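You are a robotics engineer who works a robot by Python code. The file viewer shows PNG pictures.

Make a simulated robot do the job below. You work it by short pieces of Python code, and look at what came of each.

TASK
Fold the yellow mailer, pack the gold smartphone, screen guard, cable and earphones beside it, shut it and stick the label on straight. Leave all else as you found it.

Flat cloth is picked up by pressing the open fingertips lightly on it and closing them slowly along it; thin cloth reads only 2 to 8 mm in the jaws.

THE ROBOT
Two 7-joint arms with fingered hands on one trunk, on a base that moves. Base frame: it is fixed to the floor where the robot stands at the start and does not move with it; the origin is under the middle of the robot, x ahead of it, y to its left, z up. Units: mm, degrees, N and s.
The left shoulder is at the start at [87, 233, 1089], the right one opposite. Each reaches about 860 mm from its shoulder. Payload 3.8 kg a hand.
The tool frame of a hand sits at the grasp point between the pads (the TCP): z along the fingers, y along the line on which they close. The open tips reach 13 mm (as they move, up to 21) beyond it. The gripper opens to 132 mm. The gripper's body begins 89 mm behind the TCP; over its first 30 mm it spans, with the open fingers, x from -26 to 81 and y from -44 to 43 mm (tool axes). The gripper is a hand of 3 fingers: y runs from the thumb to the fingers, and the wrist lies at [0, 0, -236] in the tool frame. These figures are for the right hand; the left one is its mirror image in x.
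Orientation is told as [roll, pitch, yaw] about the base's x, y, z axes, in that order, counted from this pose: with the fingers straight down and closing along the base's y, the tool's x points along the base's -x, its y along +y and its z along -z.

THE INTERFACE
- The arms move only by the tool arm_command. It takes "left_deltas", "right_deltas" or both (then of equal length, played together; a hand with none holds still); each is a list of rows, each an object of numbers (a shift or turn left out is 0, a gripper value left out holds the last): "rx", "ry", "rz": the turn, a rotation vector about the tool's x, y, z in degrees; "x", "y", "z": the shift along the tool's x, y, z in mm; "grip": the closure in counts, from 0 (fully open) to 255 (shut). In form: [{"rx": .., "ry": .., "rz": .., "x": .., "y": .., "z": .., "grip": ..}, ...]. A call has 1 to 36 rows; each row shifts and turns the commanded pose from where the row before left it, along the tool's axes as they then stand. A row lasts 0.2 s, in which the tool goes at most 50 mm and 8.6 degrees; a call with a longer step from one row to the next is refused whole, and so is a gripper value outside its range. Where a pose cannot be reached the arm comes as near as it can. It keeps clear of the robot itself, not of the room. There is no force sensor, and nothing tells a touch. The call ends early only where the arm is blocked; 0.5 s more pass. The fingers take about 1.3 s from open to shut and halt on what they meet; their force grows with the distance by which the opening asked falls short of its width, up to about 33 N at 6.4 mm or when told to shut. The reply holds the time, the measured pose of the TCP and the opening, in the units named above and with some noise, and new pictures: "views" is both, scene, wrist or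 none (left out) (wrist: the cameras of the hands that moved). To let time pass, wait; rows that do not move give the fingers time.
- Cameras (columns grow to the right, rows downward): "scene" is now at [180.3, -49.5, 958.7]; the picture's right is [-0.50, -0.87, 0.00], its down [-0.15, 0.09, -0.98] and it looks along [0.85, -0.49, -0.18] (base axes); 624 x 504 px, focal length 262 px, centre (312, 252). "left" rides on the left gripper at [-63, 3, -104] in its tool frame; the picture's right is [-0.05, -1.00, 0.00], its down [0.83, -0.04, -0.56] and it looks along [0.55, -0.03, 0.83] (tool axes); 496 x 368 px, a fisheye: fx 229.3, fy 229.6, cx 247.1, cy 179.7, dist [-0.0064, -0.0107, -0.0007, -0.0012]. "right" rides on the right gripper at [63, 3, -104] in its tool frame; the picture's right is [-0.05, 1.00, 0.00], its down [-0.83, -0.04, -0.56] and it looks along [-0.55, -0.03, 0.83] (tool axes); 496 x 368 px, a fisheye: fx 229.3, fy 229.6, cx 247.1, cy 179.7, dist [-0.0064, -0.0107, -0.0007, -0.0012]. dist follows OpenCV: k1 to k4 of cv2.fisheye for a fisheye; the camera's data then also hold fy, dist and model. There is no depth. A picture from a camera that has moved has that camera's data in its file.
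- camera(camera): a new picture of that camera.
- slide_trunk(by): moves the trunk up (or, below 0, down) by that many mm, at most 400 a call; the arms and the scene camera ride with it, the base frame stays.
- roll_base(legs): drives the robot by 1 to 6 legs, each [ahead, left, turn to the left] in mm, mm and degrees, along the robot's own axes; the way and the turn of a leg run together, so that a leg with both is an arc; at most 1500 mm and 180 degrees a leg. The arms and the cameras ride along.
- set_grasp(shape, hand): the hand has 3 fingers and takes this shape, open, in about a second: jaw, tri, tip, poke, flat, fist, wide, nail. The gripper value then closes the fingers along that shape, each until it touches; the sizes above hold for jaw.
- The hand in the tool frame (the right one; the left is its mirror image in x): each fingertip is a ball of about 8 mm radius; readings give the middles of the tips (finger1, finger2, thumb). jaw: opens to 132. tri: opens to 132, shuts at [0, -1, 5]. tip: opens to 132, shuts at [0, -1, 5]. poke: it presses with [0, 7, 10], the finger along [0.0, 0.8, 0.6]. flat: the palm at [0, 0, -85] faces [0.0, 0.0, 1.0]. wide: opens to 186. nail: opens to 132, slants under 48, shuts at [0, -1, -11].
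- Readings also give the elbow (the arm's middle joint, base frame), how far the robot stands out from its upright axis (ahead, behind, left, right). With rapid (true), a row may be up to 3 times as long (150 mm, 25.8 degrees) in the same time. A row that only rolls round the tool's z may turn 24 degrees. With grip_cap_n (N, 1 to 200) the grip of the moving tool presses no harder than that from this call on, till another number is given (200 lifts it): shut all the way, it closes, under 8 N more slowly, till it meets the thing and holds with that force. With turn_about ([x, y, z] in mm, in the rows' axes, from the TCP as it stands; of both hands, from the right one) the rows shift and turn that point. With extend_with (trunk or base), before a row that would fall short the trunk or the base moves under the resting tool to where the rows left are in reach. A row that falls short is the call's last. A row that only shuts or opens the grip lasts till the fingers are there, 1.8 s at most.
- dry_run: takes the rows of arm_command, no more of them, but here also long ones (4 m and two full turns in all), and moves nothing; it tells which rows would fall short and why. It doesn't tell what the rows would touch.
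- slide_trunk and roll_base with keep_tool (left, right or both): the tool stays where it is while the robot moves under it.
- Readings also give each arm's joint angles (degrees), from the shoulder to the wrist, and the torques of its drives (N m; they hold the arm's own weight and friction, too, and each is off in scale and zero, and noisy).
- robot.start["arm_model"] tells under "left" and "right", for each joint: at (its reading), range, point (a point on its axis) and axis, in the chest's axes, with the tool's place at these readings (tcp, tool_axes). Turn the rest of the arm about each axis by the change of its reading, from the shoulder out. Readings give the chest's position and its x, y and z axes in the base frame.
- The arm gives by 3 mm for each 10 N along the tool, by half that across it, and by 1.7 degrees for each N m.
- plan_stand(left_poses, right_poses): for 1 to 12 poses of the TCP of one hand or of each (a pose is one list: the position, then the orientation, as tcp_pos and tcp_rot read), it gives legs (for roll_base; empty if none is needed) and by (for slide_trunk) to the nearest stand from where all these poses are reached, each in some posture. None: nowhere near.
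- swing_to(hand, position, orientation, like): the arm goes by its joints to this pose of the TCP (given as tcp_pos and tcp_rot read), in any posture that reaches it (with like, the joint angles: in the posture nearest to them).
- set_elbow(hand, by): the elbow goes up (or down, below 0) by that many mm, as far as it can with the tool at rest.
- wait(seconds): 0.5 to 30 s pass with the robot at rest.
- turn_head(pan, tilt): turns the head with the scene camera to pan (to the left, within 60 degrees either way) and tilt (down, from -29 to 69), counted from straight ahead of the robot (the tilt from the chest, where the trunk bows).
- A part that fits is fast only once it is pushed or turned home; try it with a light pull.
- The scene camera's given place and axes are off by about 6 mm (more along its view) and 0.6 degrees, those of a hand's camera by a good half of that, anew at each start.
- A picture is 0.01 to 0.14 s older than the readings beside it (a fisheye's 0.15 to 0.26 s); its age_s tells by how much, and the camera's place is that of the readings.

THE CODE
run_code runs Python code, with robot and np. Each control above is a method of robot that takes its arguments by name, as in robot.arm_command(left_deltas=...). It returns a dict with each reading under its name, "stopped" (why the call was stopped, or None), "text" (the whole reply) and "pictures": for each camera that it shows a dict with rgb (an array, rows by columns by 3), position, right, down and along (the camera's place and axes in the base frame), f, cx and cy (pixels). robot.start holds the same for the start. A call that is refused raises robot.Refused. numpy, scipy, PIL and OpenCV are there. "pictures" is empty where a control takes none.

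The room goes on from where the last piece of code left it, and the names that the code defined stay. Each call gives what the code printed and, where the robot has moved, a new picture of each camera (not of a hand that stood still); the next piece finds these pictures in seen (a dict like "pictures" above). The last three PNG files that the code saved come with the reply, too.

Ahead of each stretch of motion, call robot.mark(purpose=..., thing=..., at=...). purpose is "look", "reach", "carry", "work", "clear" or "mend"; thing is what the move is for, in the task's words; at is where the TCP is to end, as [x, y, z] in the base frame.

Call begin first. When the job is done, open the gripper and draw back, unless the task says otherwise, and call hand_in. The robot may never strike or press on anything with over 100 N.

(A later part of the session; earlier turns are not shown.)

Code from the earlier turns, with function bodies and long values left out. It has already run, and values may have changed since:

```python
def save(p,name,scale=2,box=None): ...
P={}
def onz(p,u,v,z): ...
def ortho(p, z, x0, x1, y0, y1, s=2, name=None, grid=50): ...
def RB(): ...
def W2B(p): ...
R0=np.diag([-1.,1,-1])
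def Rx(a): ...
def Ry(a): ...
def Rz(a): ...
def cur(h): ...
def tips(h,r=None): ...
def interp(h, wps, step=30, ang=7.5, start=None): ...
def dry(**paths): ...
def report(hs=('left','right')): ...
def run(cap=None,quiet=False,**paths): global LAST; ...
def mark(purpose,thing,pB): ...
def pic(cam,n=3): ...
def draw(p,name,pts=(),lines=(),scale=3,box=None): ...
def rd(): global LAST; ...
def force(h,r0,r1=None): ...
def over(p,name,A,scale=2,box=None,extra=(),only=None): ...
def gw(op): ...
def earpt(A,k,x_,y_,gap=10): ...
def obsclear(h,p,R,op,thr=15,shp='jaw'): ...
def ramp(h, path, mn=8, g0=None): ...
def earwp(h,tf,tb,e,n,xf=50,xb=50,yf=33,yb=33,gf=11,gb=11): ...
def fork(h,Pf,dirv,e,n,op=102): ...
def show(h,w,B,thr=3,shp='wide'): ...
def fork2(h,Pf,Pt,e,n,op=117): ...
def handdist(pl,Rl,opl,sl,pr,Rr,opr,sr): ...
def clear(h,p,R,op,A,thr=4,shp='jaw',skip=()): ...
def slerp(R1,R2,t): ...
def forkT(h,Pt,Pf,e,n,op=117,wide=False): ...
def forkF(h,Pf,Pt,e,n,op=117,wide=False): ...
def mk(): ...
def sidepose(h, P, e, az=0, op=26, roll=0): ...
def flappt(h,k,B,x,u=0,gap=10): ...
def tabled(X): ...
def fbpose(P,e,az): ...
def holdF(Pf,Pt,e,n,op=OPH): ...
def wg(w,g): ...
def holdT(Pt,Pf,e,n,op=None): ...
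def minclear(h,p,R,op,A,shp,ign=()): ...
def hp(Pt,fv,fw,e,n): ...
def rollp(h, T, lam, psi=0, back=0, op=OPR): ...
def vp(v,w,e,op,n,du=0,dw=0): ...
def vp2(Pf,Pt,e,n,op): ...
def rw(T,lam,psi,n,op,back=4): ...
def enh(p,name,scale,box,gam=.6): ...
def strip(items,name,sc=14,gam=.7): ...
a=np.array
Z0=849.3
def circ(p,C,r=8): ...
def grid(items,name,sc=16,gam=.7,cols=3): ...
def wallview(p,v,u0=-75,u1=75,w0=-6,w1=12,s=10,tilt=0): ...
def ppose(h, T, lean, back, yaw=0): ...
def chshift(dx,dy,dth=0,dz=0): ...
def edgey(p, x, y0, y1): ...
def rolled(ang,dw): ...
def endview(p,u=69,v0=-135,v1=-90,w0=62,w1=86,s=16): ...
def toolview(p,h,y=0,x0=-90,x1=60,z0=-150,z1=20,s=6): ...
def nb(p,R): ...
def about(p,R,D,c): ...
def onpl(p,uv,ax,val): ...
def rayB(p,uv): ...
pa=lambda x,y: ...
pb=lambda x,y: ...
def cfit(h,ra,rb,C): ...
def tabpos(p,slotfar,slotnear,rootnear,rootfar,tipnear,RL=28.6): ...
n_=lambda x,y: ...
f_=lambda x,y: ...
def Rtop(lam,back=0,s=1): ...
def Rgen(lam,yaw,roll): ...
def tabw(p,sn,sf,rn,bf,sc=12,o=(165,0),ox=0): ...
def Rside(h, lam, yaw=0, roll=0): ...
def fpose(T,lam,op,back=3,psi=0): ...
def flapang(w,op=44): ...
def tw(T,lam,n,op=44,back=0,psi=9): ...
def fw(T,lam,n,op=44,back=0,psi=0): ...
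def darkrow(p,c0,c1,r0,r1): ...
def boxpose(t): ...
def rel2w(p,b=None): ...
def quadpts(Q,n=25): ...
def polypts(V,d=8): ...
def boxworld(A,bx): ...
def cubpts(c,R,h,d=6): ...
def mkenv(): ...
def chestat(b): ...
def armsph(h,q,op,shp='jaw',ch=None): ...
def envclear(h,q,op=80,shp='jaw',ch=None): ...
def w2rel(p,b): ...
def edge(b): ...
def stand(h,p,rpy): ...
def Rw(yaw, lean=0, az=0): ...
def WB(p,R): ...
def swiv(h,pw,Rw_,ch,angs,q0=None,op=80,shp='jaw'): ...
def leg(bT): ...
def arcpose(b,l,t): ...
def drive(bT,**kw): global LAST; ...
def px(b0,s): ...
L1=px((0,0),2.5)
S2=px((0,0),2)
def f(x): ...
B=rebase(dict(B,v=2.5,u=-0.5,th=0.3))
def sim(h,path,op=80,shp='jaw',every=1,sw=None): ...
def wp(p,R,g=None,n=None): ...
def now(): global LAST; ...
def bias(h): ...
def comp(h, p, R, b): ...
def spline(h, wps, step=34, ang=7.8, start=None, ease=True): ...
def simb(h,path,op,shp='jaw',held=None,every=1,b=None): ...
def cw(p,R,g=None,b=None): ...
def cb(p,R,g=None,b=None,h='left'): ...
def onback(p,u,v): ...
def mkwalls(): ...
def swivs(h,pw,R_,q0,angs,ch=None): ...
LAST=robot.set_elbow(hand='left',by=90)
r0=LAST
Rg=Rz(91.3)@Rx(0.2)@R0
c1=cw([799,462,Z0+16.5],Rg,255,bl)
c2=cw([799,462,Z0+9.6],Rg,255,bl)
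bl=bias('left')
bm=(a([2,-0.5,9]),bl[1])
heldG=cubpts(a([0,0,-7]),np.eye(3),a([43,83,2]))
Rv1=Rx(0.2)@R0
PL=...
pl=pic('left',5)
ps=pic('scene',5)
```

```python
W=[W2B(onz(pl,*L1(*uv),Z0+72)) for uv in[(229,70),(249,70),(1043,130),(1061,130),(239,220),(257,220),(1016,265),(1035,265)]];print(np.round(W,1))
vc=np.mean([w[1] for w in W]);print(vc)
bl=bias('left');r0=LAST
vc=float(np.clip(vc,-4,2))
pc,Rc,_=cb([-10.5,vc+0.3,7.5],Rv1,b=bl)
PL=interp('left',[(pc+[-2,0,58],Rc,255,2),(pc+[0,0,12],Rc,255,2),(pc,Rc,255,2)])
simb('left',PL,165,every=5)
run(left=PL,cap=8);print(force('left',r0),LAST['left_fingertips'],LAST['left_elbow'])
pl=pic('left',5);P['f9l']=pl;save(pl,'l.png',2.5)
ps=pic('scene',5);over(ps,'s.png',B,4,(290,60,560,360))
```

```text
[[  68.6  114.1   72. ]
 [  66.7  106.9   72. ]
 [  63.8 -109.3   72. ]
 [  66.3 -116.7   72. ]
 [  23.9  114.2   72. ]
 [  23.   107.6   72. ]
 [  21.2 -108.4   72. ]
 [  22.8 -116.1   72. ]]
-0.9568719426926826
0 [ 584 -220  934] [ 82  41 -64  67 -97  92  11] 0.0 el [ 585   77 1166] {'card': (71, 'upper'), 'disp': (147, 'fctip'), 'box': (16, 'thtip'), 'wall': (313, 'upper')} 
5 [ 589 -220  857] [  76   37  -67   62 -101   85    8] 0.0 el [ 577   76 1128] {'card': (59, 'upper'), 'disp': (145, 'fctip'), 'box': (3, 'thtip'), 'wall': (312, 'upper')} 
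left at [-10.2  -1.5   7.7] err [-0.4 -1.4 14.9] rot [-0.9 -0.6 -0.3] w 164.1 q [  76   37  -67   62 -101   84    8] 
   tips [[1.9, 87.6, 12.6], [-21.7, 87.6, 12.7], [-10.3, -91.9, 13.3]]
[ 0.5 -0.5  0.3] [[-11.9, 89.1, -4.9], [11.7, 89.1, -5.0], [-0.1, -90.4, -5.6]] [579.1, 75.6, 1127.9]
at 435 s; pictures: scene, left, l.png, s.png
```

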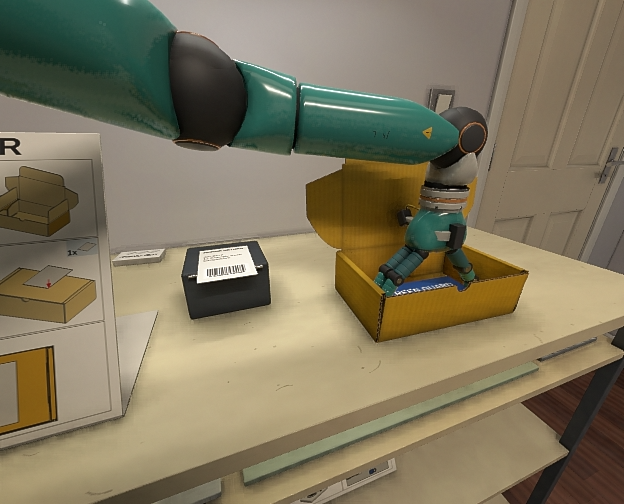

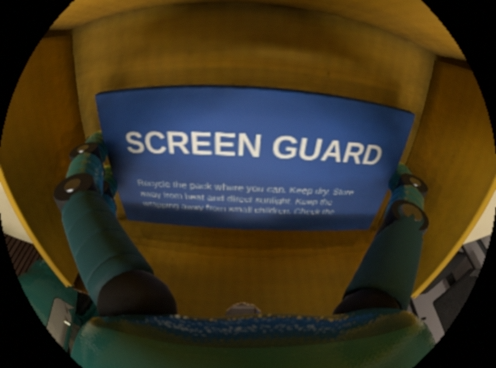

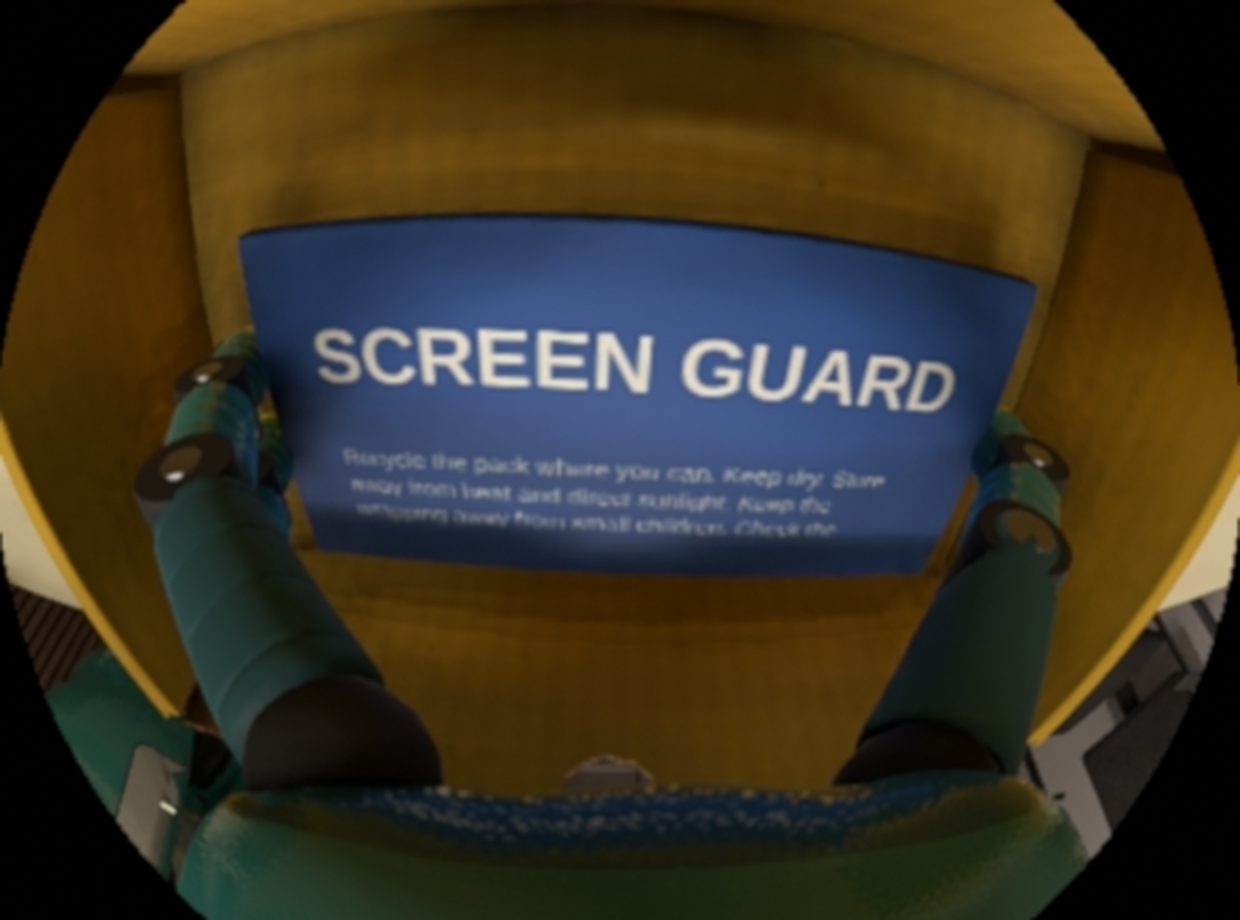

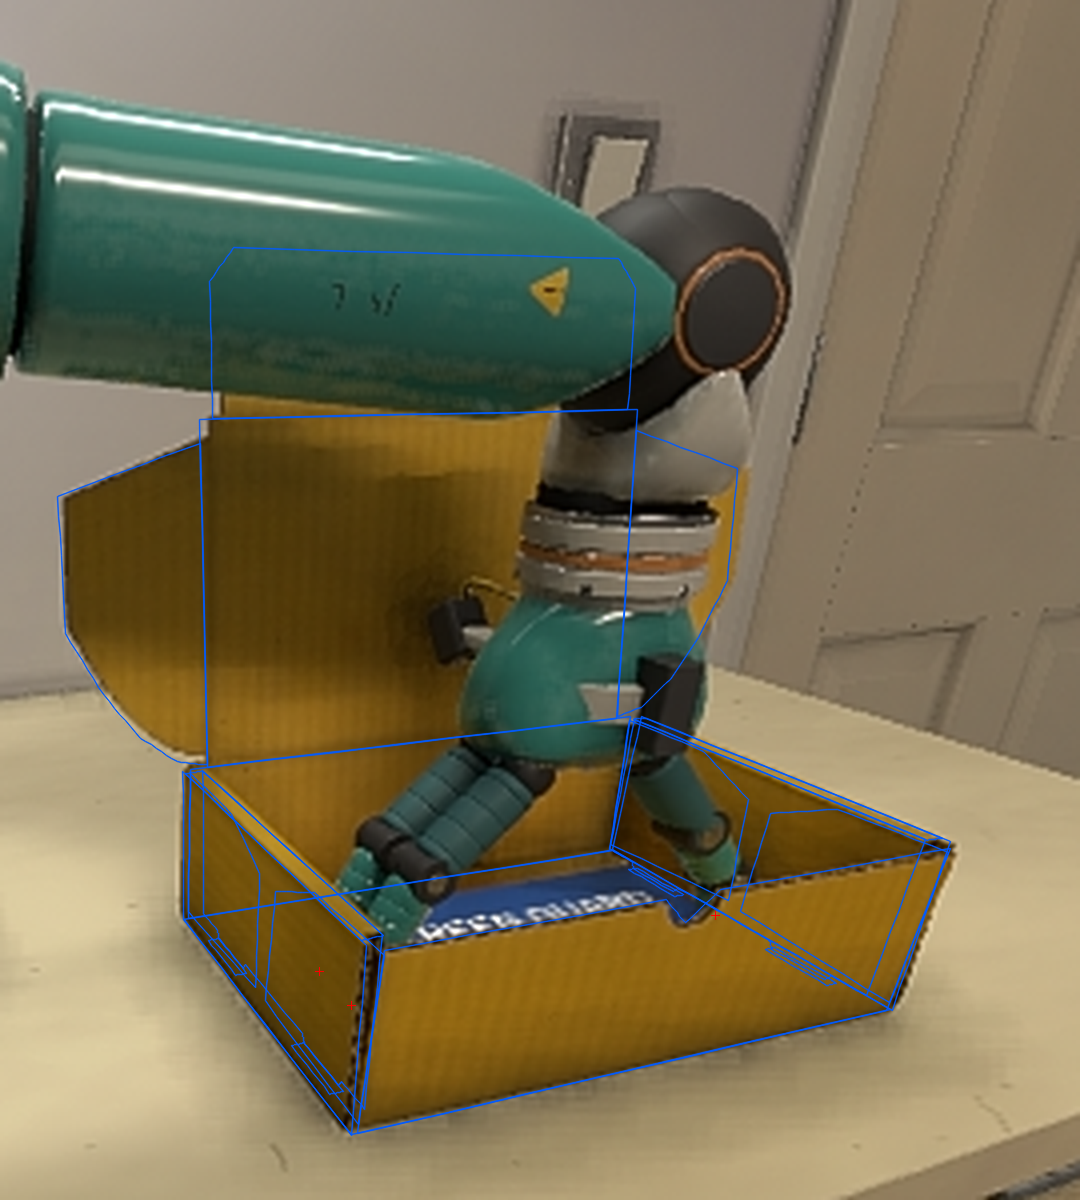

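```python
print('cable',[onz(P['f7l'],*L1(*u),z_+Z0).round(1) for u,z_ in[((746,697),0),((859,689),0),((744,723),14),((864,713),14)]],[onz(P['e8l'],*L1(*u),14+Z0).round(1) for u in[(1124,124),(1113,203),(1186,238)]],[onz(P['e2s'],*S2(*u),z_+Z0).round(1) for u,z_ in[((226,531),0),((321,525),0),((330,498),14),((242,504),14)]])
bl=bias('left');bm=(a([2,-0.5,9]),bl[1]);pc,Rc=cur('left')
P1=[(pc+[0,0.5,-1.5],Rc,255)]+[(pc+[0,0.5,-1.5],Rc,gw(171))]*3+[(pc+[0,0.5,8],Rc,gw(171))]
CB=a([880,288,0]);Rcb=Rw(2,17)
P2=spline('left',[(pc+[-3,0,60],Rc,gw(150)),cb([-22,10,140],Rv1,gw(110),bl),cw([570,-80,1065],Rw(4,3),None,bl),cw([655,25,1110],Rw(3,8),None,bm),cw([790,170,1085],Rw(2,14),None,bm),cw([862,280,990],Rcb,None,bm)],step=38,start=P1[-1])
PL=P1+P2
simb('left',PL,110,'wide',b=bm,every=2);dry(left=PL)
```

```text
cable [array([854.4, 333.5, 849.3]), array([903.7, 334.7, 849.3]), array([850.8, 337.1, 863.3]), array([900.6, 338.3, 863.3])] [array([904.7, 329.9, 863.3]), array([854.6, 330.1, 863.3]), array([857.1, 240.2, 863.3])] [array([864. , 338.9, 849.3]), array([859.4, 243.9, 849.3]), array([907.1, 245.3, 863.3]), array([908. , 337.9, 863.3])]
0 [ 591 -219  850] [  76   37  -67   62 -101   84    8] 0.0 el [ 576   77 1125] {'card': (57, 'upper'), 'disp': (144, 'fore'), 'box': (-8, 'fcL0'), 'wall': (312, 'upper')} 
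2 [ 591 -219  850] [  76   37  -67   62 -101   84    8] 0.0 el [ 576   77 1125] {'card': (57, 'upper'), 'disp': (144, 'fore'), 'box': (-8, 'fcL0'), 'wall': (312, 'upper')} 
4 [ 591 -219  859] [  76   38  -67   63 -101   84    8] 0.0 el [ 578   77 1130] {'card': (58, 'upper'), 'disp': (150, 'fore'), 'box': (-4, 'fctip'), 'wall': (312, 'upper')} 
6 [ 588 -220  918] [ 81  40 -65  66 -98  90  10] 0.0 el [ 585   79 1158] {'card': (66, 'upper'), 'disp': (167, 'fcL1'), 'box': (18, 'cam'), 'wall': (313, 'upper')} 
8 [ 578 -206  991] [ 85  45 -62  73 -94  97  14] 0.0 el [ 595   90 1194] {'card': (78, 'upper'), 'disp': (171, 'fctip'), 'box': (38, 'cam'), 'wall': (313, 'upper')} 
10 [ 574 -140 1033] [ 84  57 -59  91 -90 101  21] 0.0 el [ 623  148 1214] {'card': (69, 'upper'), 'disp': (141, 'fctip'), 'box': (48, 'cam'), 'wall': (284, 'upper')} 
12 [ 574  -67 1066] [ 83  69 -55 107 -84 103  25] 0.0 el [ 638  214 1235] {'card': (84, 'upper'), 'disp': (132, 'fctip'), 'box': (89, 'cam'), 'wall': (260, 'upper')} 
14 [ 620  -10 1101] [ 82  81 -51 109 -82 105  16] 0.0 el [ 638  275 1257] {'card': (99, 'upper'), 'disp': (158, 'fbtip'), 'box': (69, 'thtip'), 'wall': (253, 'upper')} 
16 [ 675   47 1109] [ 78  92 -50 109 -82 103   4] 0.0 el [ 626  337 1271] {'card': (79, 'fbL0'), 'disp': (168, 'fbtip'), 'box': (69, 'thtip'), 'wall': (231, 'cam')} 
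18 [ 731  104 1102] [ 72 102 -52 106 -83  95  -9] 0.0 el [ 604  388 1285] {'card': (97, 'fbL1'), 'disp': (162, 'fbtip'), 'box': (115, 'thtip'), 'wall': (173, 'cam')} 
20 [ 782  160 1088] [ 68 110 -56 102 -83  86 -21] 0.0 el [ 582  421 1299] {'card': (136, 'block'), 'disp': (156, 'thtip'), 'box': (180, 'thL0'), 'wall': (120, 'cam')} 
22 [ 822  215 1059] [ 63 116 -63  98 -82  75 -31] 0.0 el [ 565  440 1309] {'card': (146, 'upper'), 'disp': (150, 'thtip'), 'box': (237, 'thL1'), 'wall': (76, 'cam')} 
24 [ 855  267 1005] [ 58 117 -72  93 -80  61 -39] 0.0 el [ 561  446 1309] {'card': (148, 'upper'), 'disp': (148, 'thtip'), 'box': (294, 'thL2'), 'wall': (40, 'cam')} 
25 [862 280 990] [ 56 117 -74  92 -79  57 -41] 0.0 el [ 562  446 1308] {'card': (145, 'fore'), 'disp': (152, 'thtip'), 'box': (307, 'thL2'), 'wall': (33, 'cam')} 
every row is in reach
left fingertips at the last pose, as now bent (base frame): [[869.0, 368.0, 997.0], [846.0, 368.0, 990.0], [864.0, 189.0, 994.0]]
at 435 s; pictures: scene
```

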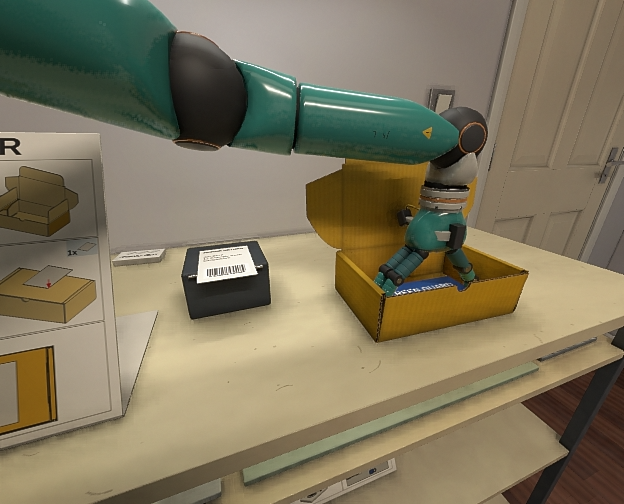

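```python
mark('clear','screen guard',PL[8][0])
run(left=PL[:9],cap=8,quiet=True)
pl=pic('left',2);P['g0l']=pl;save(pl,'a.png',2)
robot.mark(purpose='reach',thing='cable',at=[878,288,862])
run(left=PL[9:],cap=12)
print(LAST['left_elbow'],envclear('left',LAST['left_joint angles'],110))
pl=pic('left',6);P['g1l']=pl;save(pl,'l.png',2.5)
ortho(pl,Z0+14,740,960,210,520,4,'o.png',grid=20)
```

```text
left at [305.1 473.2 139.9] err [ 1.2 -1.   8.2] rot [-0.8 -0.  -0.4] w 108.3 q [ 54 117 -71  91 -78  58 -41] 
   tips [[321.5, 535.7, 137.6], [298.4, 535.0, 130.6], [302.1, 409.6, 137.0]]
[561.1, 449.4, 1307.5] {'card': (146, 'upper'), 'disp': (151, 'thtip'), 'box': (306, 'thL2'), 'wall': (32, 'cam')}
at 442 s; pictures: scene, left, a.png, l.png, o.png
```

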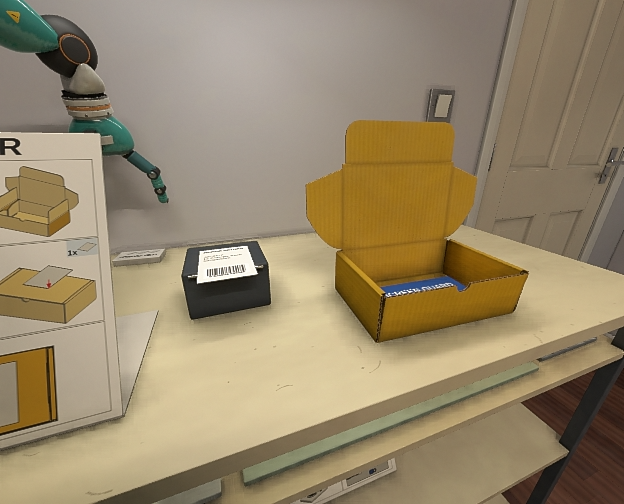

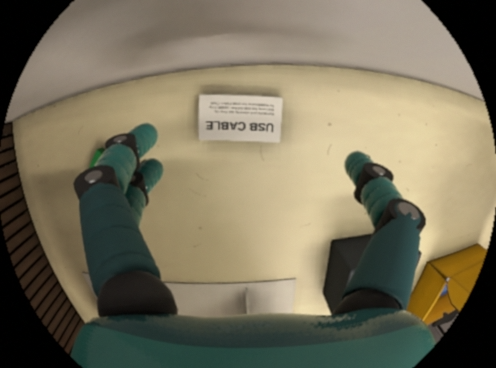

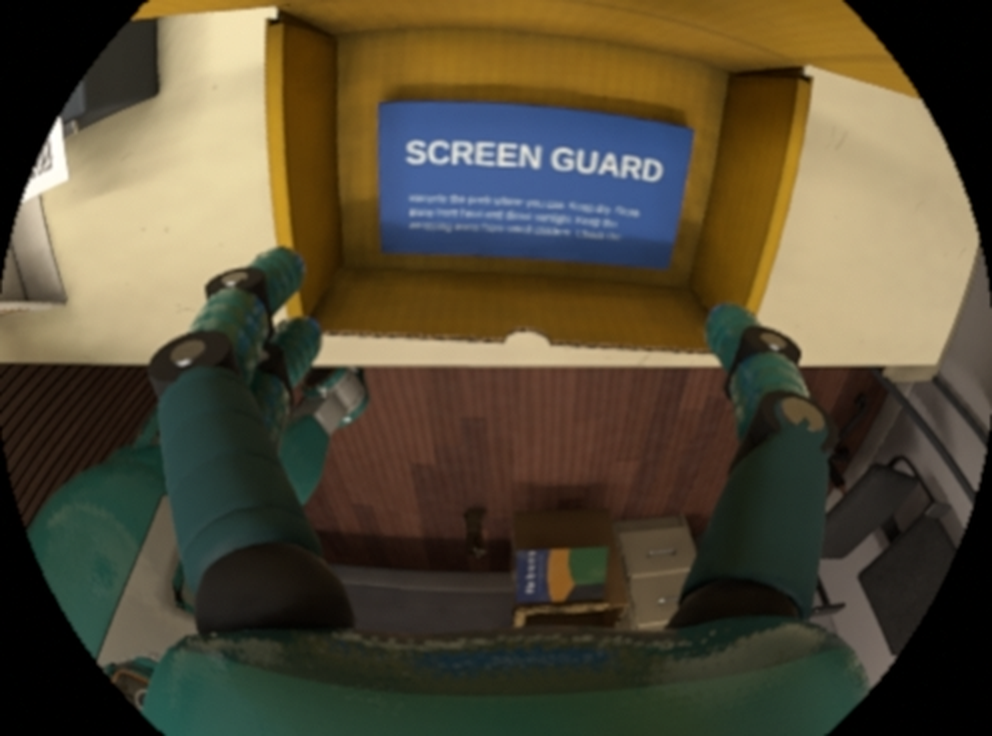

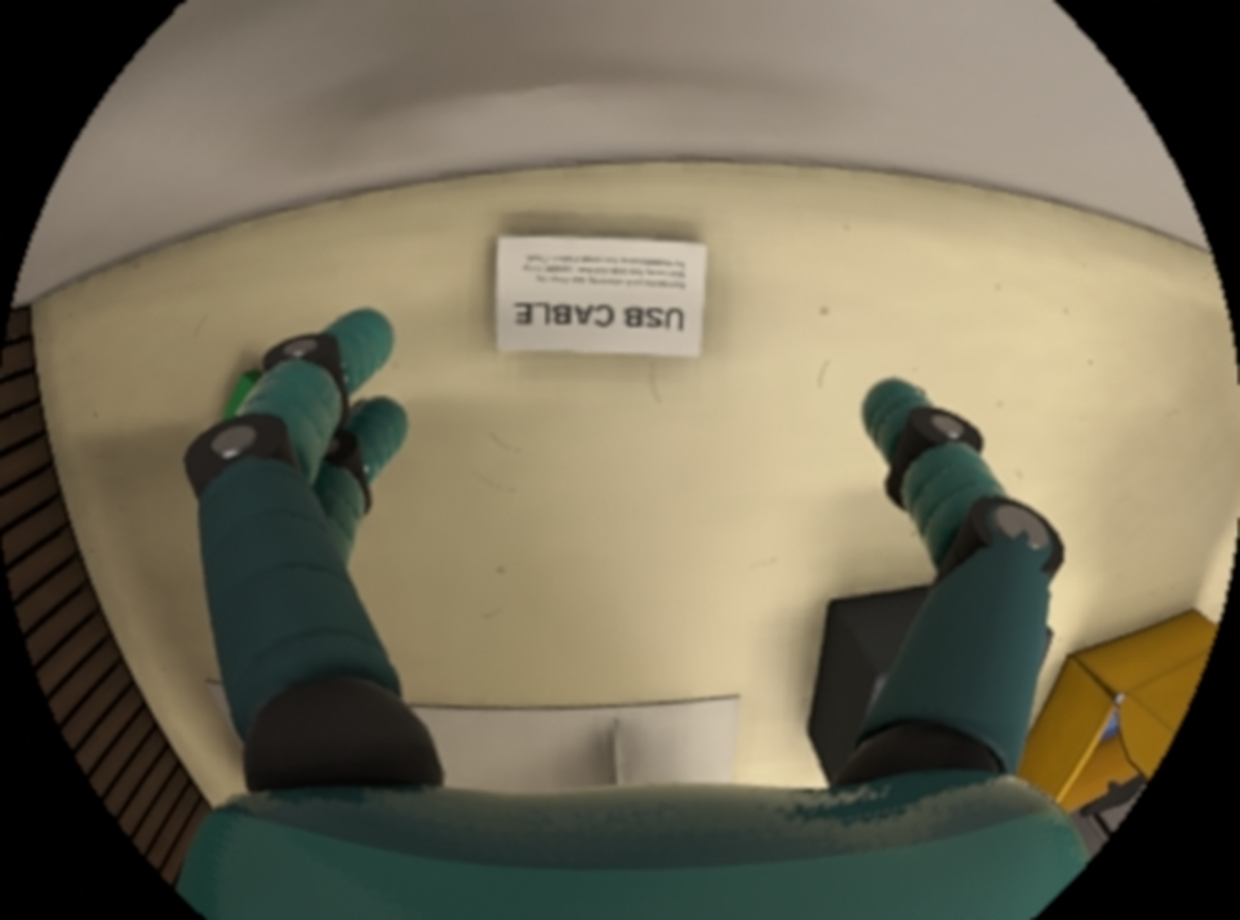

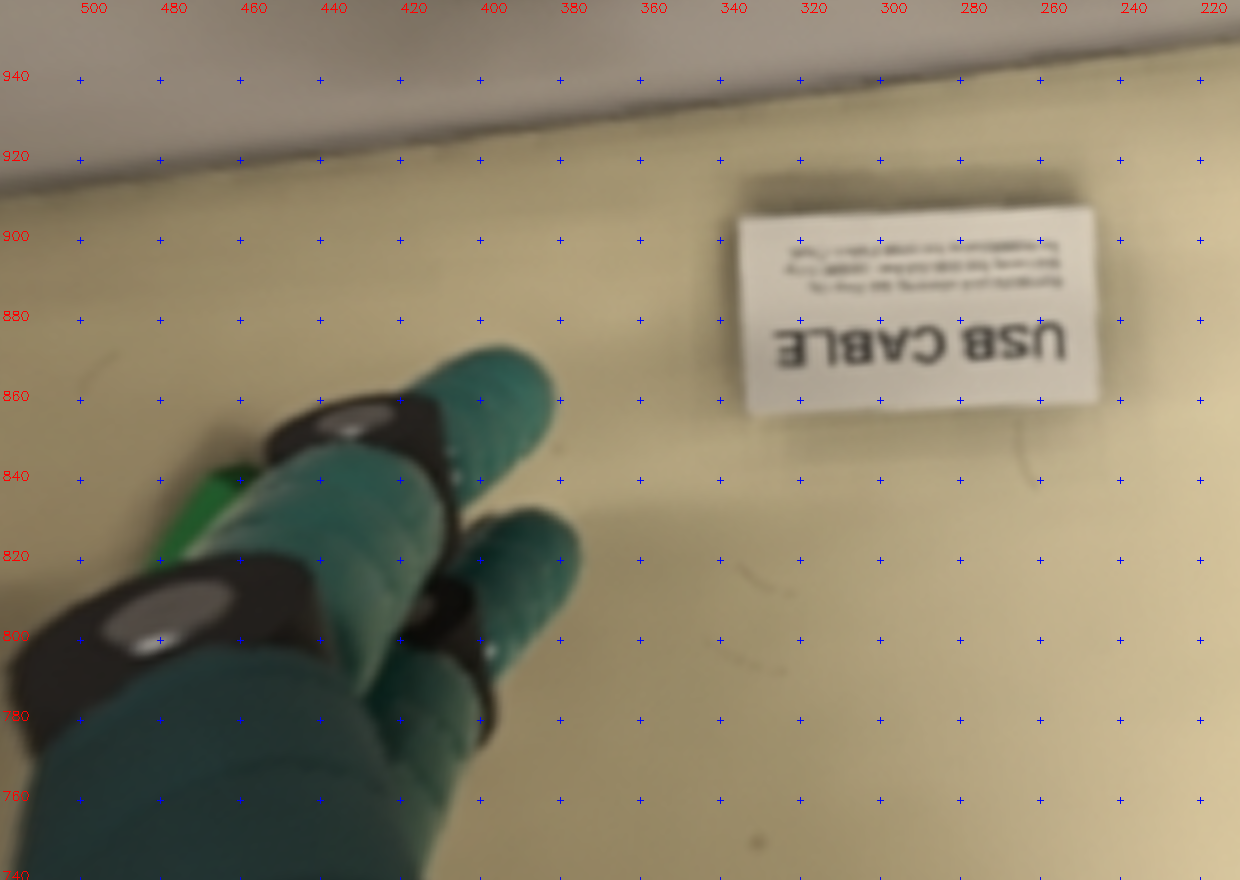

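```python
bl=bias('left');r0=LAST
Rcb=Rz(1.8)@Ry(-13)@Rx(1.3)@R0
pc,Rc,_=cw([877.5,291.5,Z0+15.2],Rcb,b=bl)
PL=interp('left',[(pc+[-3,0,50],Rc,gw(106),2),(pc+[0,0,12],Rc,gw(106),2),(pc,Rc,gw(106),1)])
simb('left',PL,106,every=2)
run(left=PL,cap=10);print(force('left',r0))
run(left=[(pc,Rc,255)]*3,cap=10);rd();report(['left']);print(force('left',r0),LAST['left_fingertips'],LAST['left_elbow'])
pl=pic('left',4);P['g2l']=pl;draw(pl,'l.png',list(tips('left')),[],2.5)
```

```text
0 [868 285 952] [ 52 113 -74  88 -78  55 -43] 0.0 el [ 576  435 1292] {'card': (130, 'fore'), 'disp': (146, 'thL1'), 'box': (317, 'thL2'), 'wall': (21, 'cam')} 
2 [876 291 896] [ 49 106 -77  82 -77  51 -45] 0.0 el [ 595  419 1264] {'card': (105, 'fore'), 'disp': (146, 'thL2'), 'box': (322, 'wrist'), 'wall': (9, 'cam')} 
4 [878 291 864] [ 47 103 -78  80 -77  48 -45] 0.0 el [ 602  412 1249] {'card': (91, 'fore'), 'disp': (146, 'thL2'), 'box': (316, 'wrist'), 'wall': (7, 'cam')} 
left at [324.3 482.3  15.4] err [ 3.2 -2.5  8.4] rot [-0.8 -0.5 -0.1] w 105.6 q [ 46 103 -76  80 -79  48 -43] 
   tips [[340.4, 542.5, 14.6], [316.6, 544.0, 9.7], [322.8, 420.4, 10.3]]
[ 2.1 -0.8 -3.4]
left at [323.3 481.8  16.4] err [ 2.3 -3.   9.4] rot [-0.6 -0.6 -0.2] w 88.3 q [ 46 103 -76  80 -79  48 -43] 
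   tips [[338.6, 531.7, 15.6], [315.4, 532.2, 9.9], [321.6, 426.7, 11.2]]
left at [323.3 481.7  16.2] err [ 2.3 -3.1  9.2] rot [-0.5 -0.6 -0.2] w 84.9 q [ 46 103 -76  80 -79  48 -43] 
   tips [[338.6, 531.7, 15.5], [314.9, 532.3, 9.6], [321.6, 426.6, 10.9]]
[ 1.6  0.7 -2.1] [[-12.0, 50.6, 5.1], [12.4, 49.9, 5.3], [0.0, -55.2, 3.8]] [602.3, 412.9, 1249.0]
at 445 s; pictures: scene, left, l.png
```

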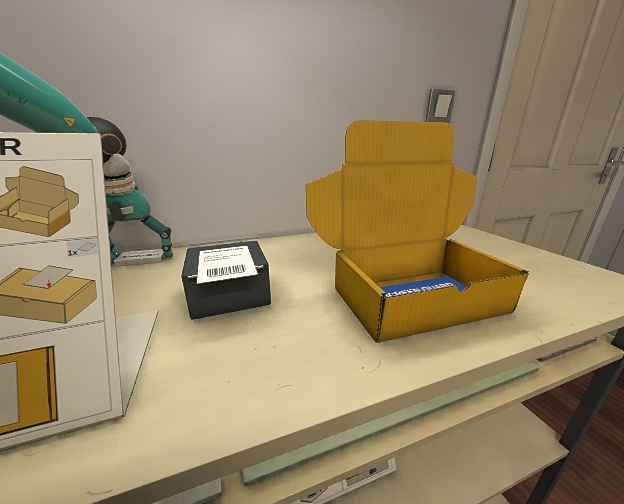

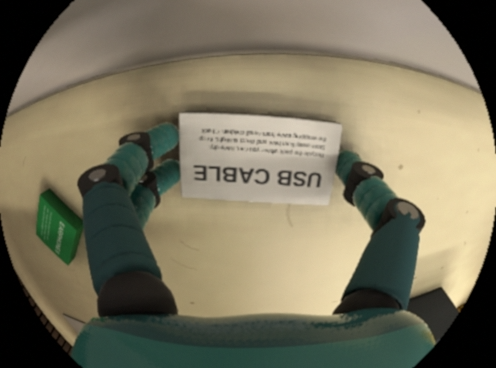

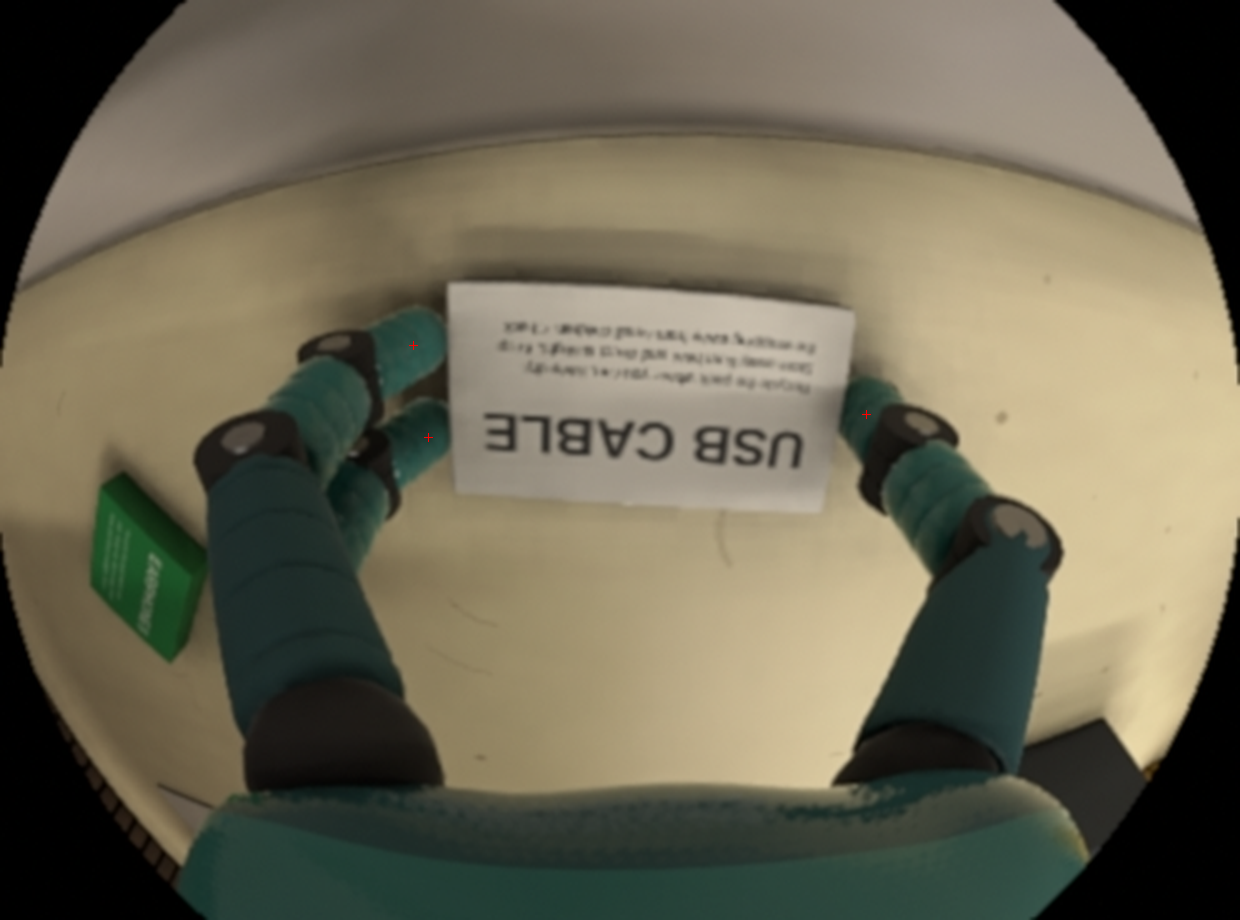

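```python
Rl=Ry(-13)@Rx(1.3)@R0
bm=(a([1.5,-0.5,10]),bl[1])
PL=spline('left',[cw([870,288,Z0+60],Rz(1.8)@Rl,255,bl),cw([835,230,1010],Rz(2)@Rl,None,bl),cw([765,125,1075],Rz(3)@Rl,None,bm),cw([655,25,1085],Rz(4)@Rl,None,bm),cw([578,-70,1045],Rz(5)@Rl,None,bm),cb([-14,28,140],Rl,None,bm),cb([-10,28,100],Rl,None,bm)],step=36)
heldC=cubpts(a([0,0,8]),np.eye(3),a([26,45,8]))
simb('left',PL,88,'wide',heldC,b=bm,every=2)
mark('carry','cable',[-10,28,32])
run(left=PL[:2],cap=10,quiet=True);print(LAST['left_width'])
if LAST['left_width']>78:
    run(left=PL[2:],cap=10);print(LAST['left_elbow'],LAST['left_fingertips'])
pl=pic('left',4);P['g3l']=pl;save(pl,'l.png',2.5)
ps=pic('scene',4);over(ps,'s.png',B,4,(290,60,560,360))
```

```text
0 [875 291 885] [ 46 105 -76  81 -77  50 -45] 0.0 el [ 597  418 1259] {'card': (100, 'fore'), 'disp': (144, 'thL2'), 'box': (319, 'wrist'), 'wall': (10, 'cam')} {'card': 202, 'disp': 153, 'box': 361, 'wall': 34}
2 [859 275 952] [ 51 112 -71  88 -78  59 -41] 0.0 el [ 580  431 1289] {'card': (128, 'upper'), 'disp': (137, 'thL1'), 'box': (304, 'thL2'), 'wall': (27, 'cam')} {'card': 201, 'disp': 131, 'box': 325, 'wall': 52}
4 [ 837  233 1009] [ 56 113 -64  93 -81  70 -34] 0.0 el [ 575  432 1298] {'card': (136, 'upper'), 'disp': (127, 'thtip'), 'box': (256, 'thL2'), 'wall': (56, 'cam')} {'card': 208, 'disp': 110, 'box': 273, 'wall': 80}
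6 [ 805  182 1051] [ 62 110 -58  98 -84  81 -25] 0.0 el [ 584  421 1294] {'card': (132, 'upper'), 'disp': (131, 'thtip'), 'box': (204, 'thL1'), 'wall': (93, 'cam')} {'card': 178, 'disp': 114, 'box': 211, 'wall': 118}
8 [ 765  125 1075] [ 68 103 -54 103 -87  91 -14] 0.0 el [ 602  394 1282] {'card': (120, 'upper'), 'disp': (137, 'thtip'), 'box': (145, 'thL1'), 'wall': (140, 'cam')} {'card': 132, 'disp': 127, 'box': 146, 'wall': 166}
10 [ 713   77 1082] [ 73  96 -53 109 -87  98  -1] 0.0 el [ 619  361 1271] {'card': (86, 'fbL1'), 'disp': (142, 'fbtip'), 'box': (85, 'thtip'), 'wall': (198, 'cam')} {'card': 99, 'disp': 134, 'box': 84, 'wall': 224}
12 [ 658   28 1085] [ 78  87 -53 113 -88 104  13] 0.0 el [ 633  312 1260] {'card': (90, 'fbL1'), 'disp': (143, 'fbtip'), 'box': (44, 'thtip'), 'wall': (252, 'upper')} {'card': 112, 'disp': 136, 'box': 47, 'wall': 285}
14 [ 604  -24 1069] [ 82  75 -55 114 -89 106  25] 0.0 el [ 640  247 1245] {'card': (91, 'upper'), 'disp': (129, 'fbtip'), 'box': (65, 'thtip'), 'wall': (254, 'upper')} {'card': 157, 'disp': 125, 'box': 45, 'wall': 347}
16 [ 578  -80 1041] [ 84  64 -59 108 -94 106  30] 0.0 el [ 633  185 1226] {'card': (76, 'upper'), 'disp': (120, 'fctip'), 'box': (82, 'fctip'), 'wall': (269, 'upper')} {'card': 210, 'disp': 122, 'box': 68, 'wall': 380}
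18 [ 581 -163 1015] [  87   50  -64   89 -100  103   24] 0.0 el [ 608  114 1211] {'card': (78, 'upper'), 'disp': (155, 'fctip'), 'box': (64, 'cam'), 'wall': (303, 'upper')} {'card': 293, 'disp': 159, 'box': 71, 'wall': 388}
20 [ 584 -192  970] [  85   45  -67   82 -104   99   22] 0.0 el [ 595   90 1189] {'card': (75, 'upper'), 'disp': (161, 'fcL0'), 'box': (42, 'fbtip'), 'wall': (313, 'upper')} {'card': 321, 'disp': 168, 'box': 46, 'wall': 388}
21 [ 587 -192  949] [  83   44  -68   81 -105   97   22] 0.0 el [ 595   91 1178] {'card': (68, 'upper'), 'disp': (154, 'fcL1'), 'box': (28, 'fbtip'), 'wall': (313, 'upper')} {'card': 321, 'disp': 165, 'box': 37, 'wall': 386}
81.8
left at [-11.1  27.4 103.4] err [ 0.4 -1.1 13.4] rot [-0.7 -0.1 -0.2] w 81.6 q [  87   45  -72   81 -102   94   23] 
   tips [[1.7, 75.3, 102.1], [-21.6, 75.4, 97.0], [-10.0, -26.4, 98.3]]
[599.3, 88.4, 1193.5] [[-12.3, 47.7, 5.4], [11.6, 47.9, 5.0], [0.3, -53.9, 3.8]]
at 450 s; pictures: scene, left, l.png, s.png
```

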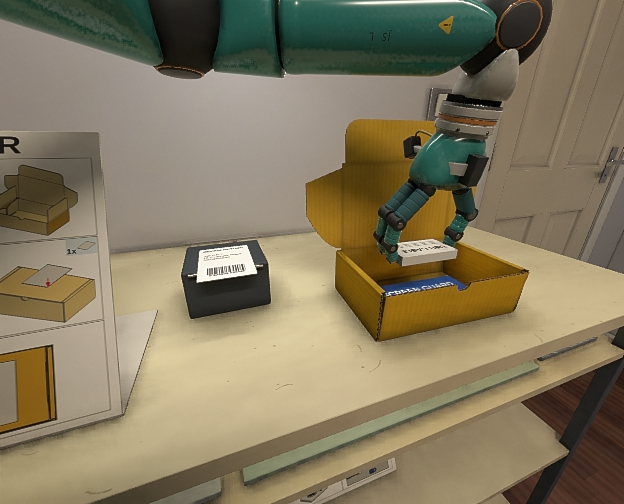

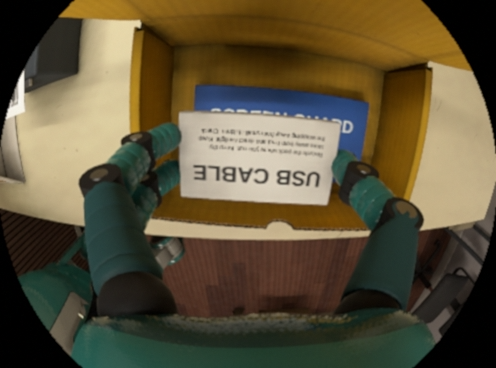

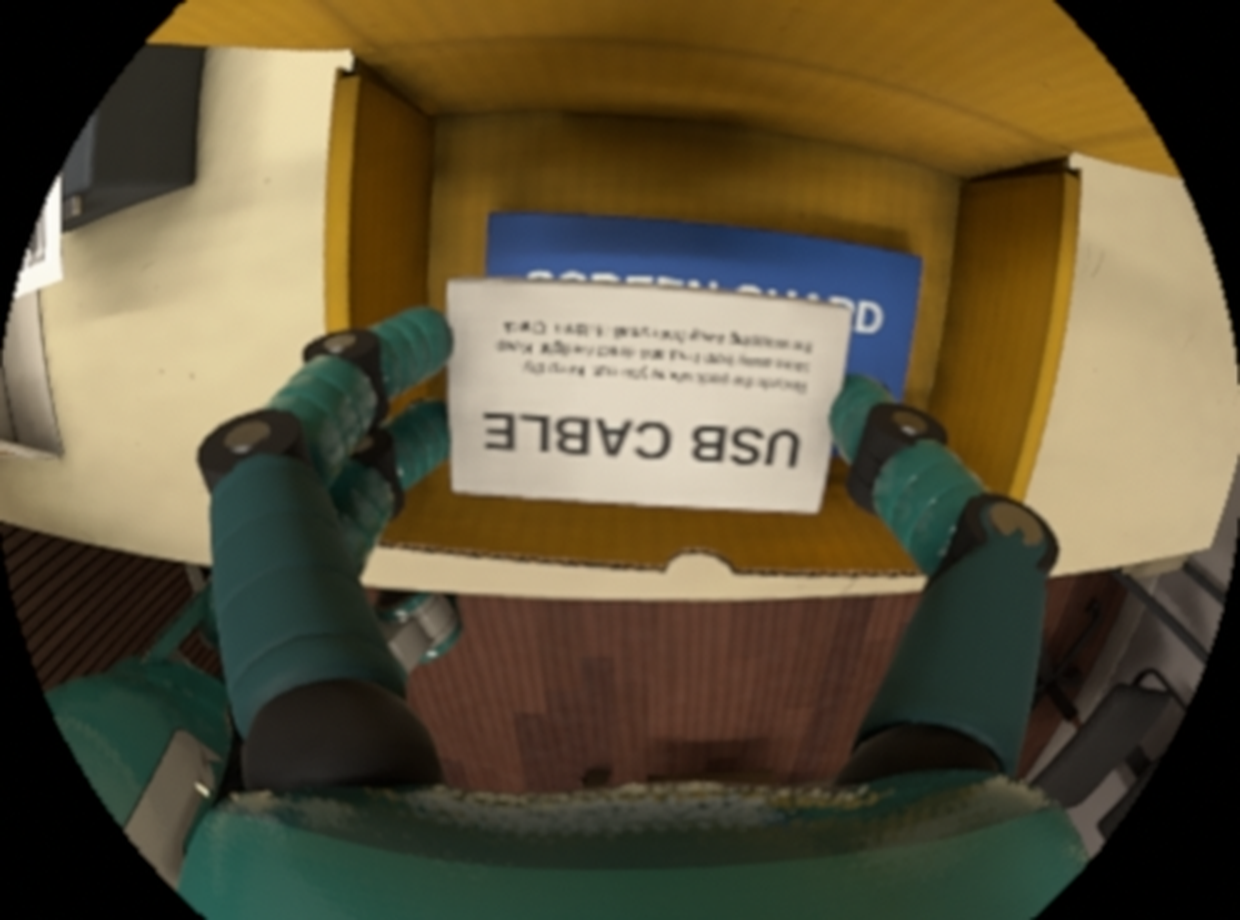

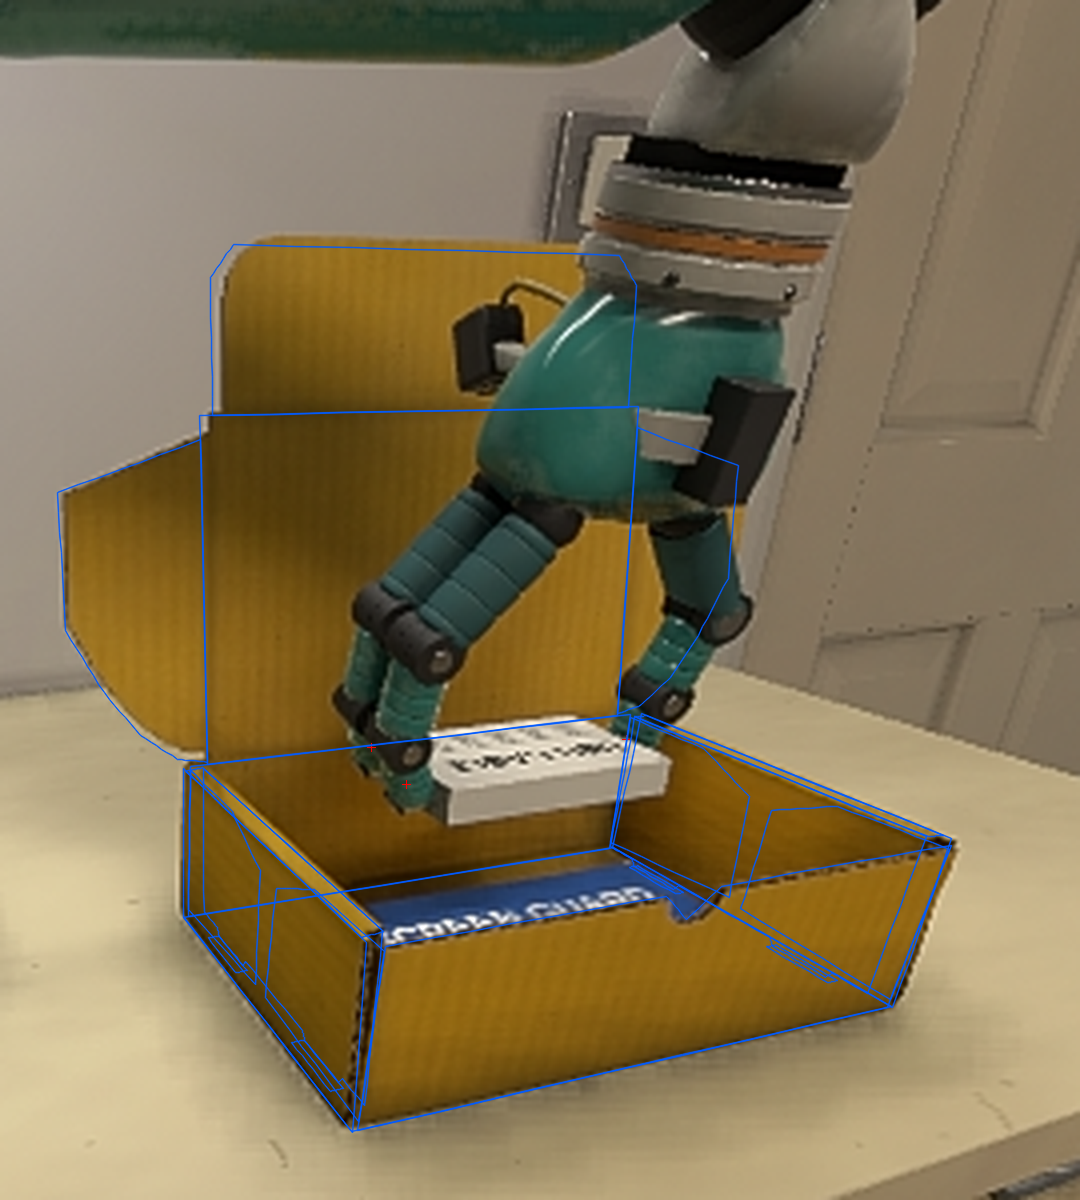

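```python
bl=bias('left');r0=LAST
pc,Rc,_=cb([-10,29,32.3],Rl,b=bl)
PL=interp('left',[(pc+[0,0,10],Rc,255,2),(pc,Rc,255,2)])
run(left=PL,cap=10);print(force('left',r0),LAST['left_fingertips'],LAST['left_elbow'])
pl=pic('left',4);P['g4l']=pl;save(pl,'l.png',2.5)
```

```text
left at [-9.7 27.2 33.2] err [ 0.8 -2.9 14.3] rot [-0.5 -0.2 -0.1] w 81.4 q [  81   42  -75   79 -106   88   23] 
   tips [[3.2, 75.0, 31.9], [-20.2, 75.2, 26.9], [-8.7, -26.6, 28.1]]
[0.8 0.7 4.8] [[-12.3, 47.7, 5.4], [11.6, 47.9, 5.0], [0.3, -53.9, 3.8]] [590.5, 84.3, 1160.4]
at 452 s; pictures: scene, left, l.png
```

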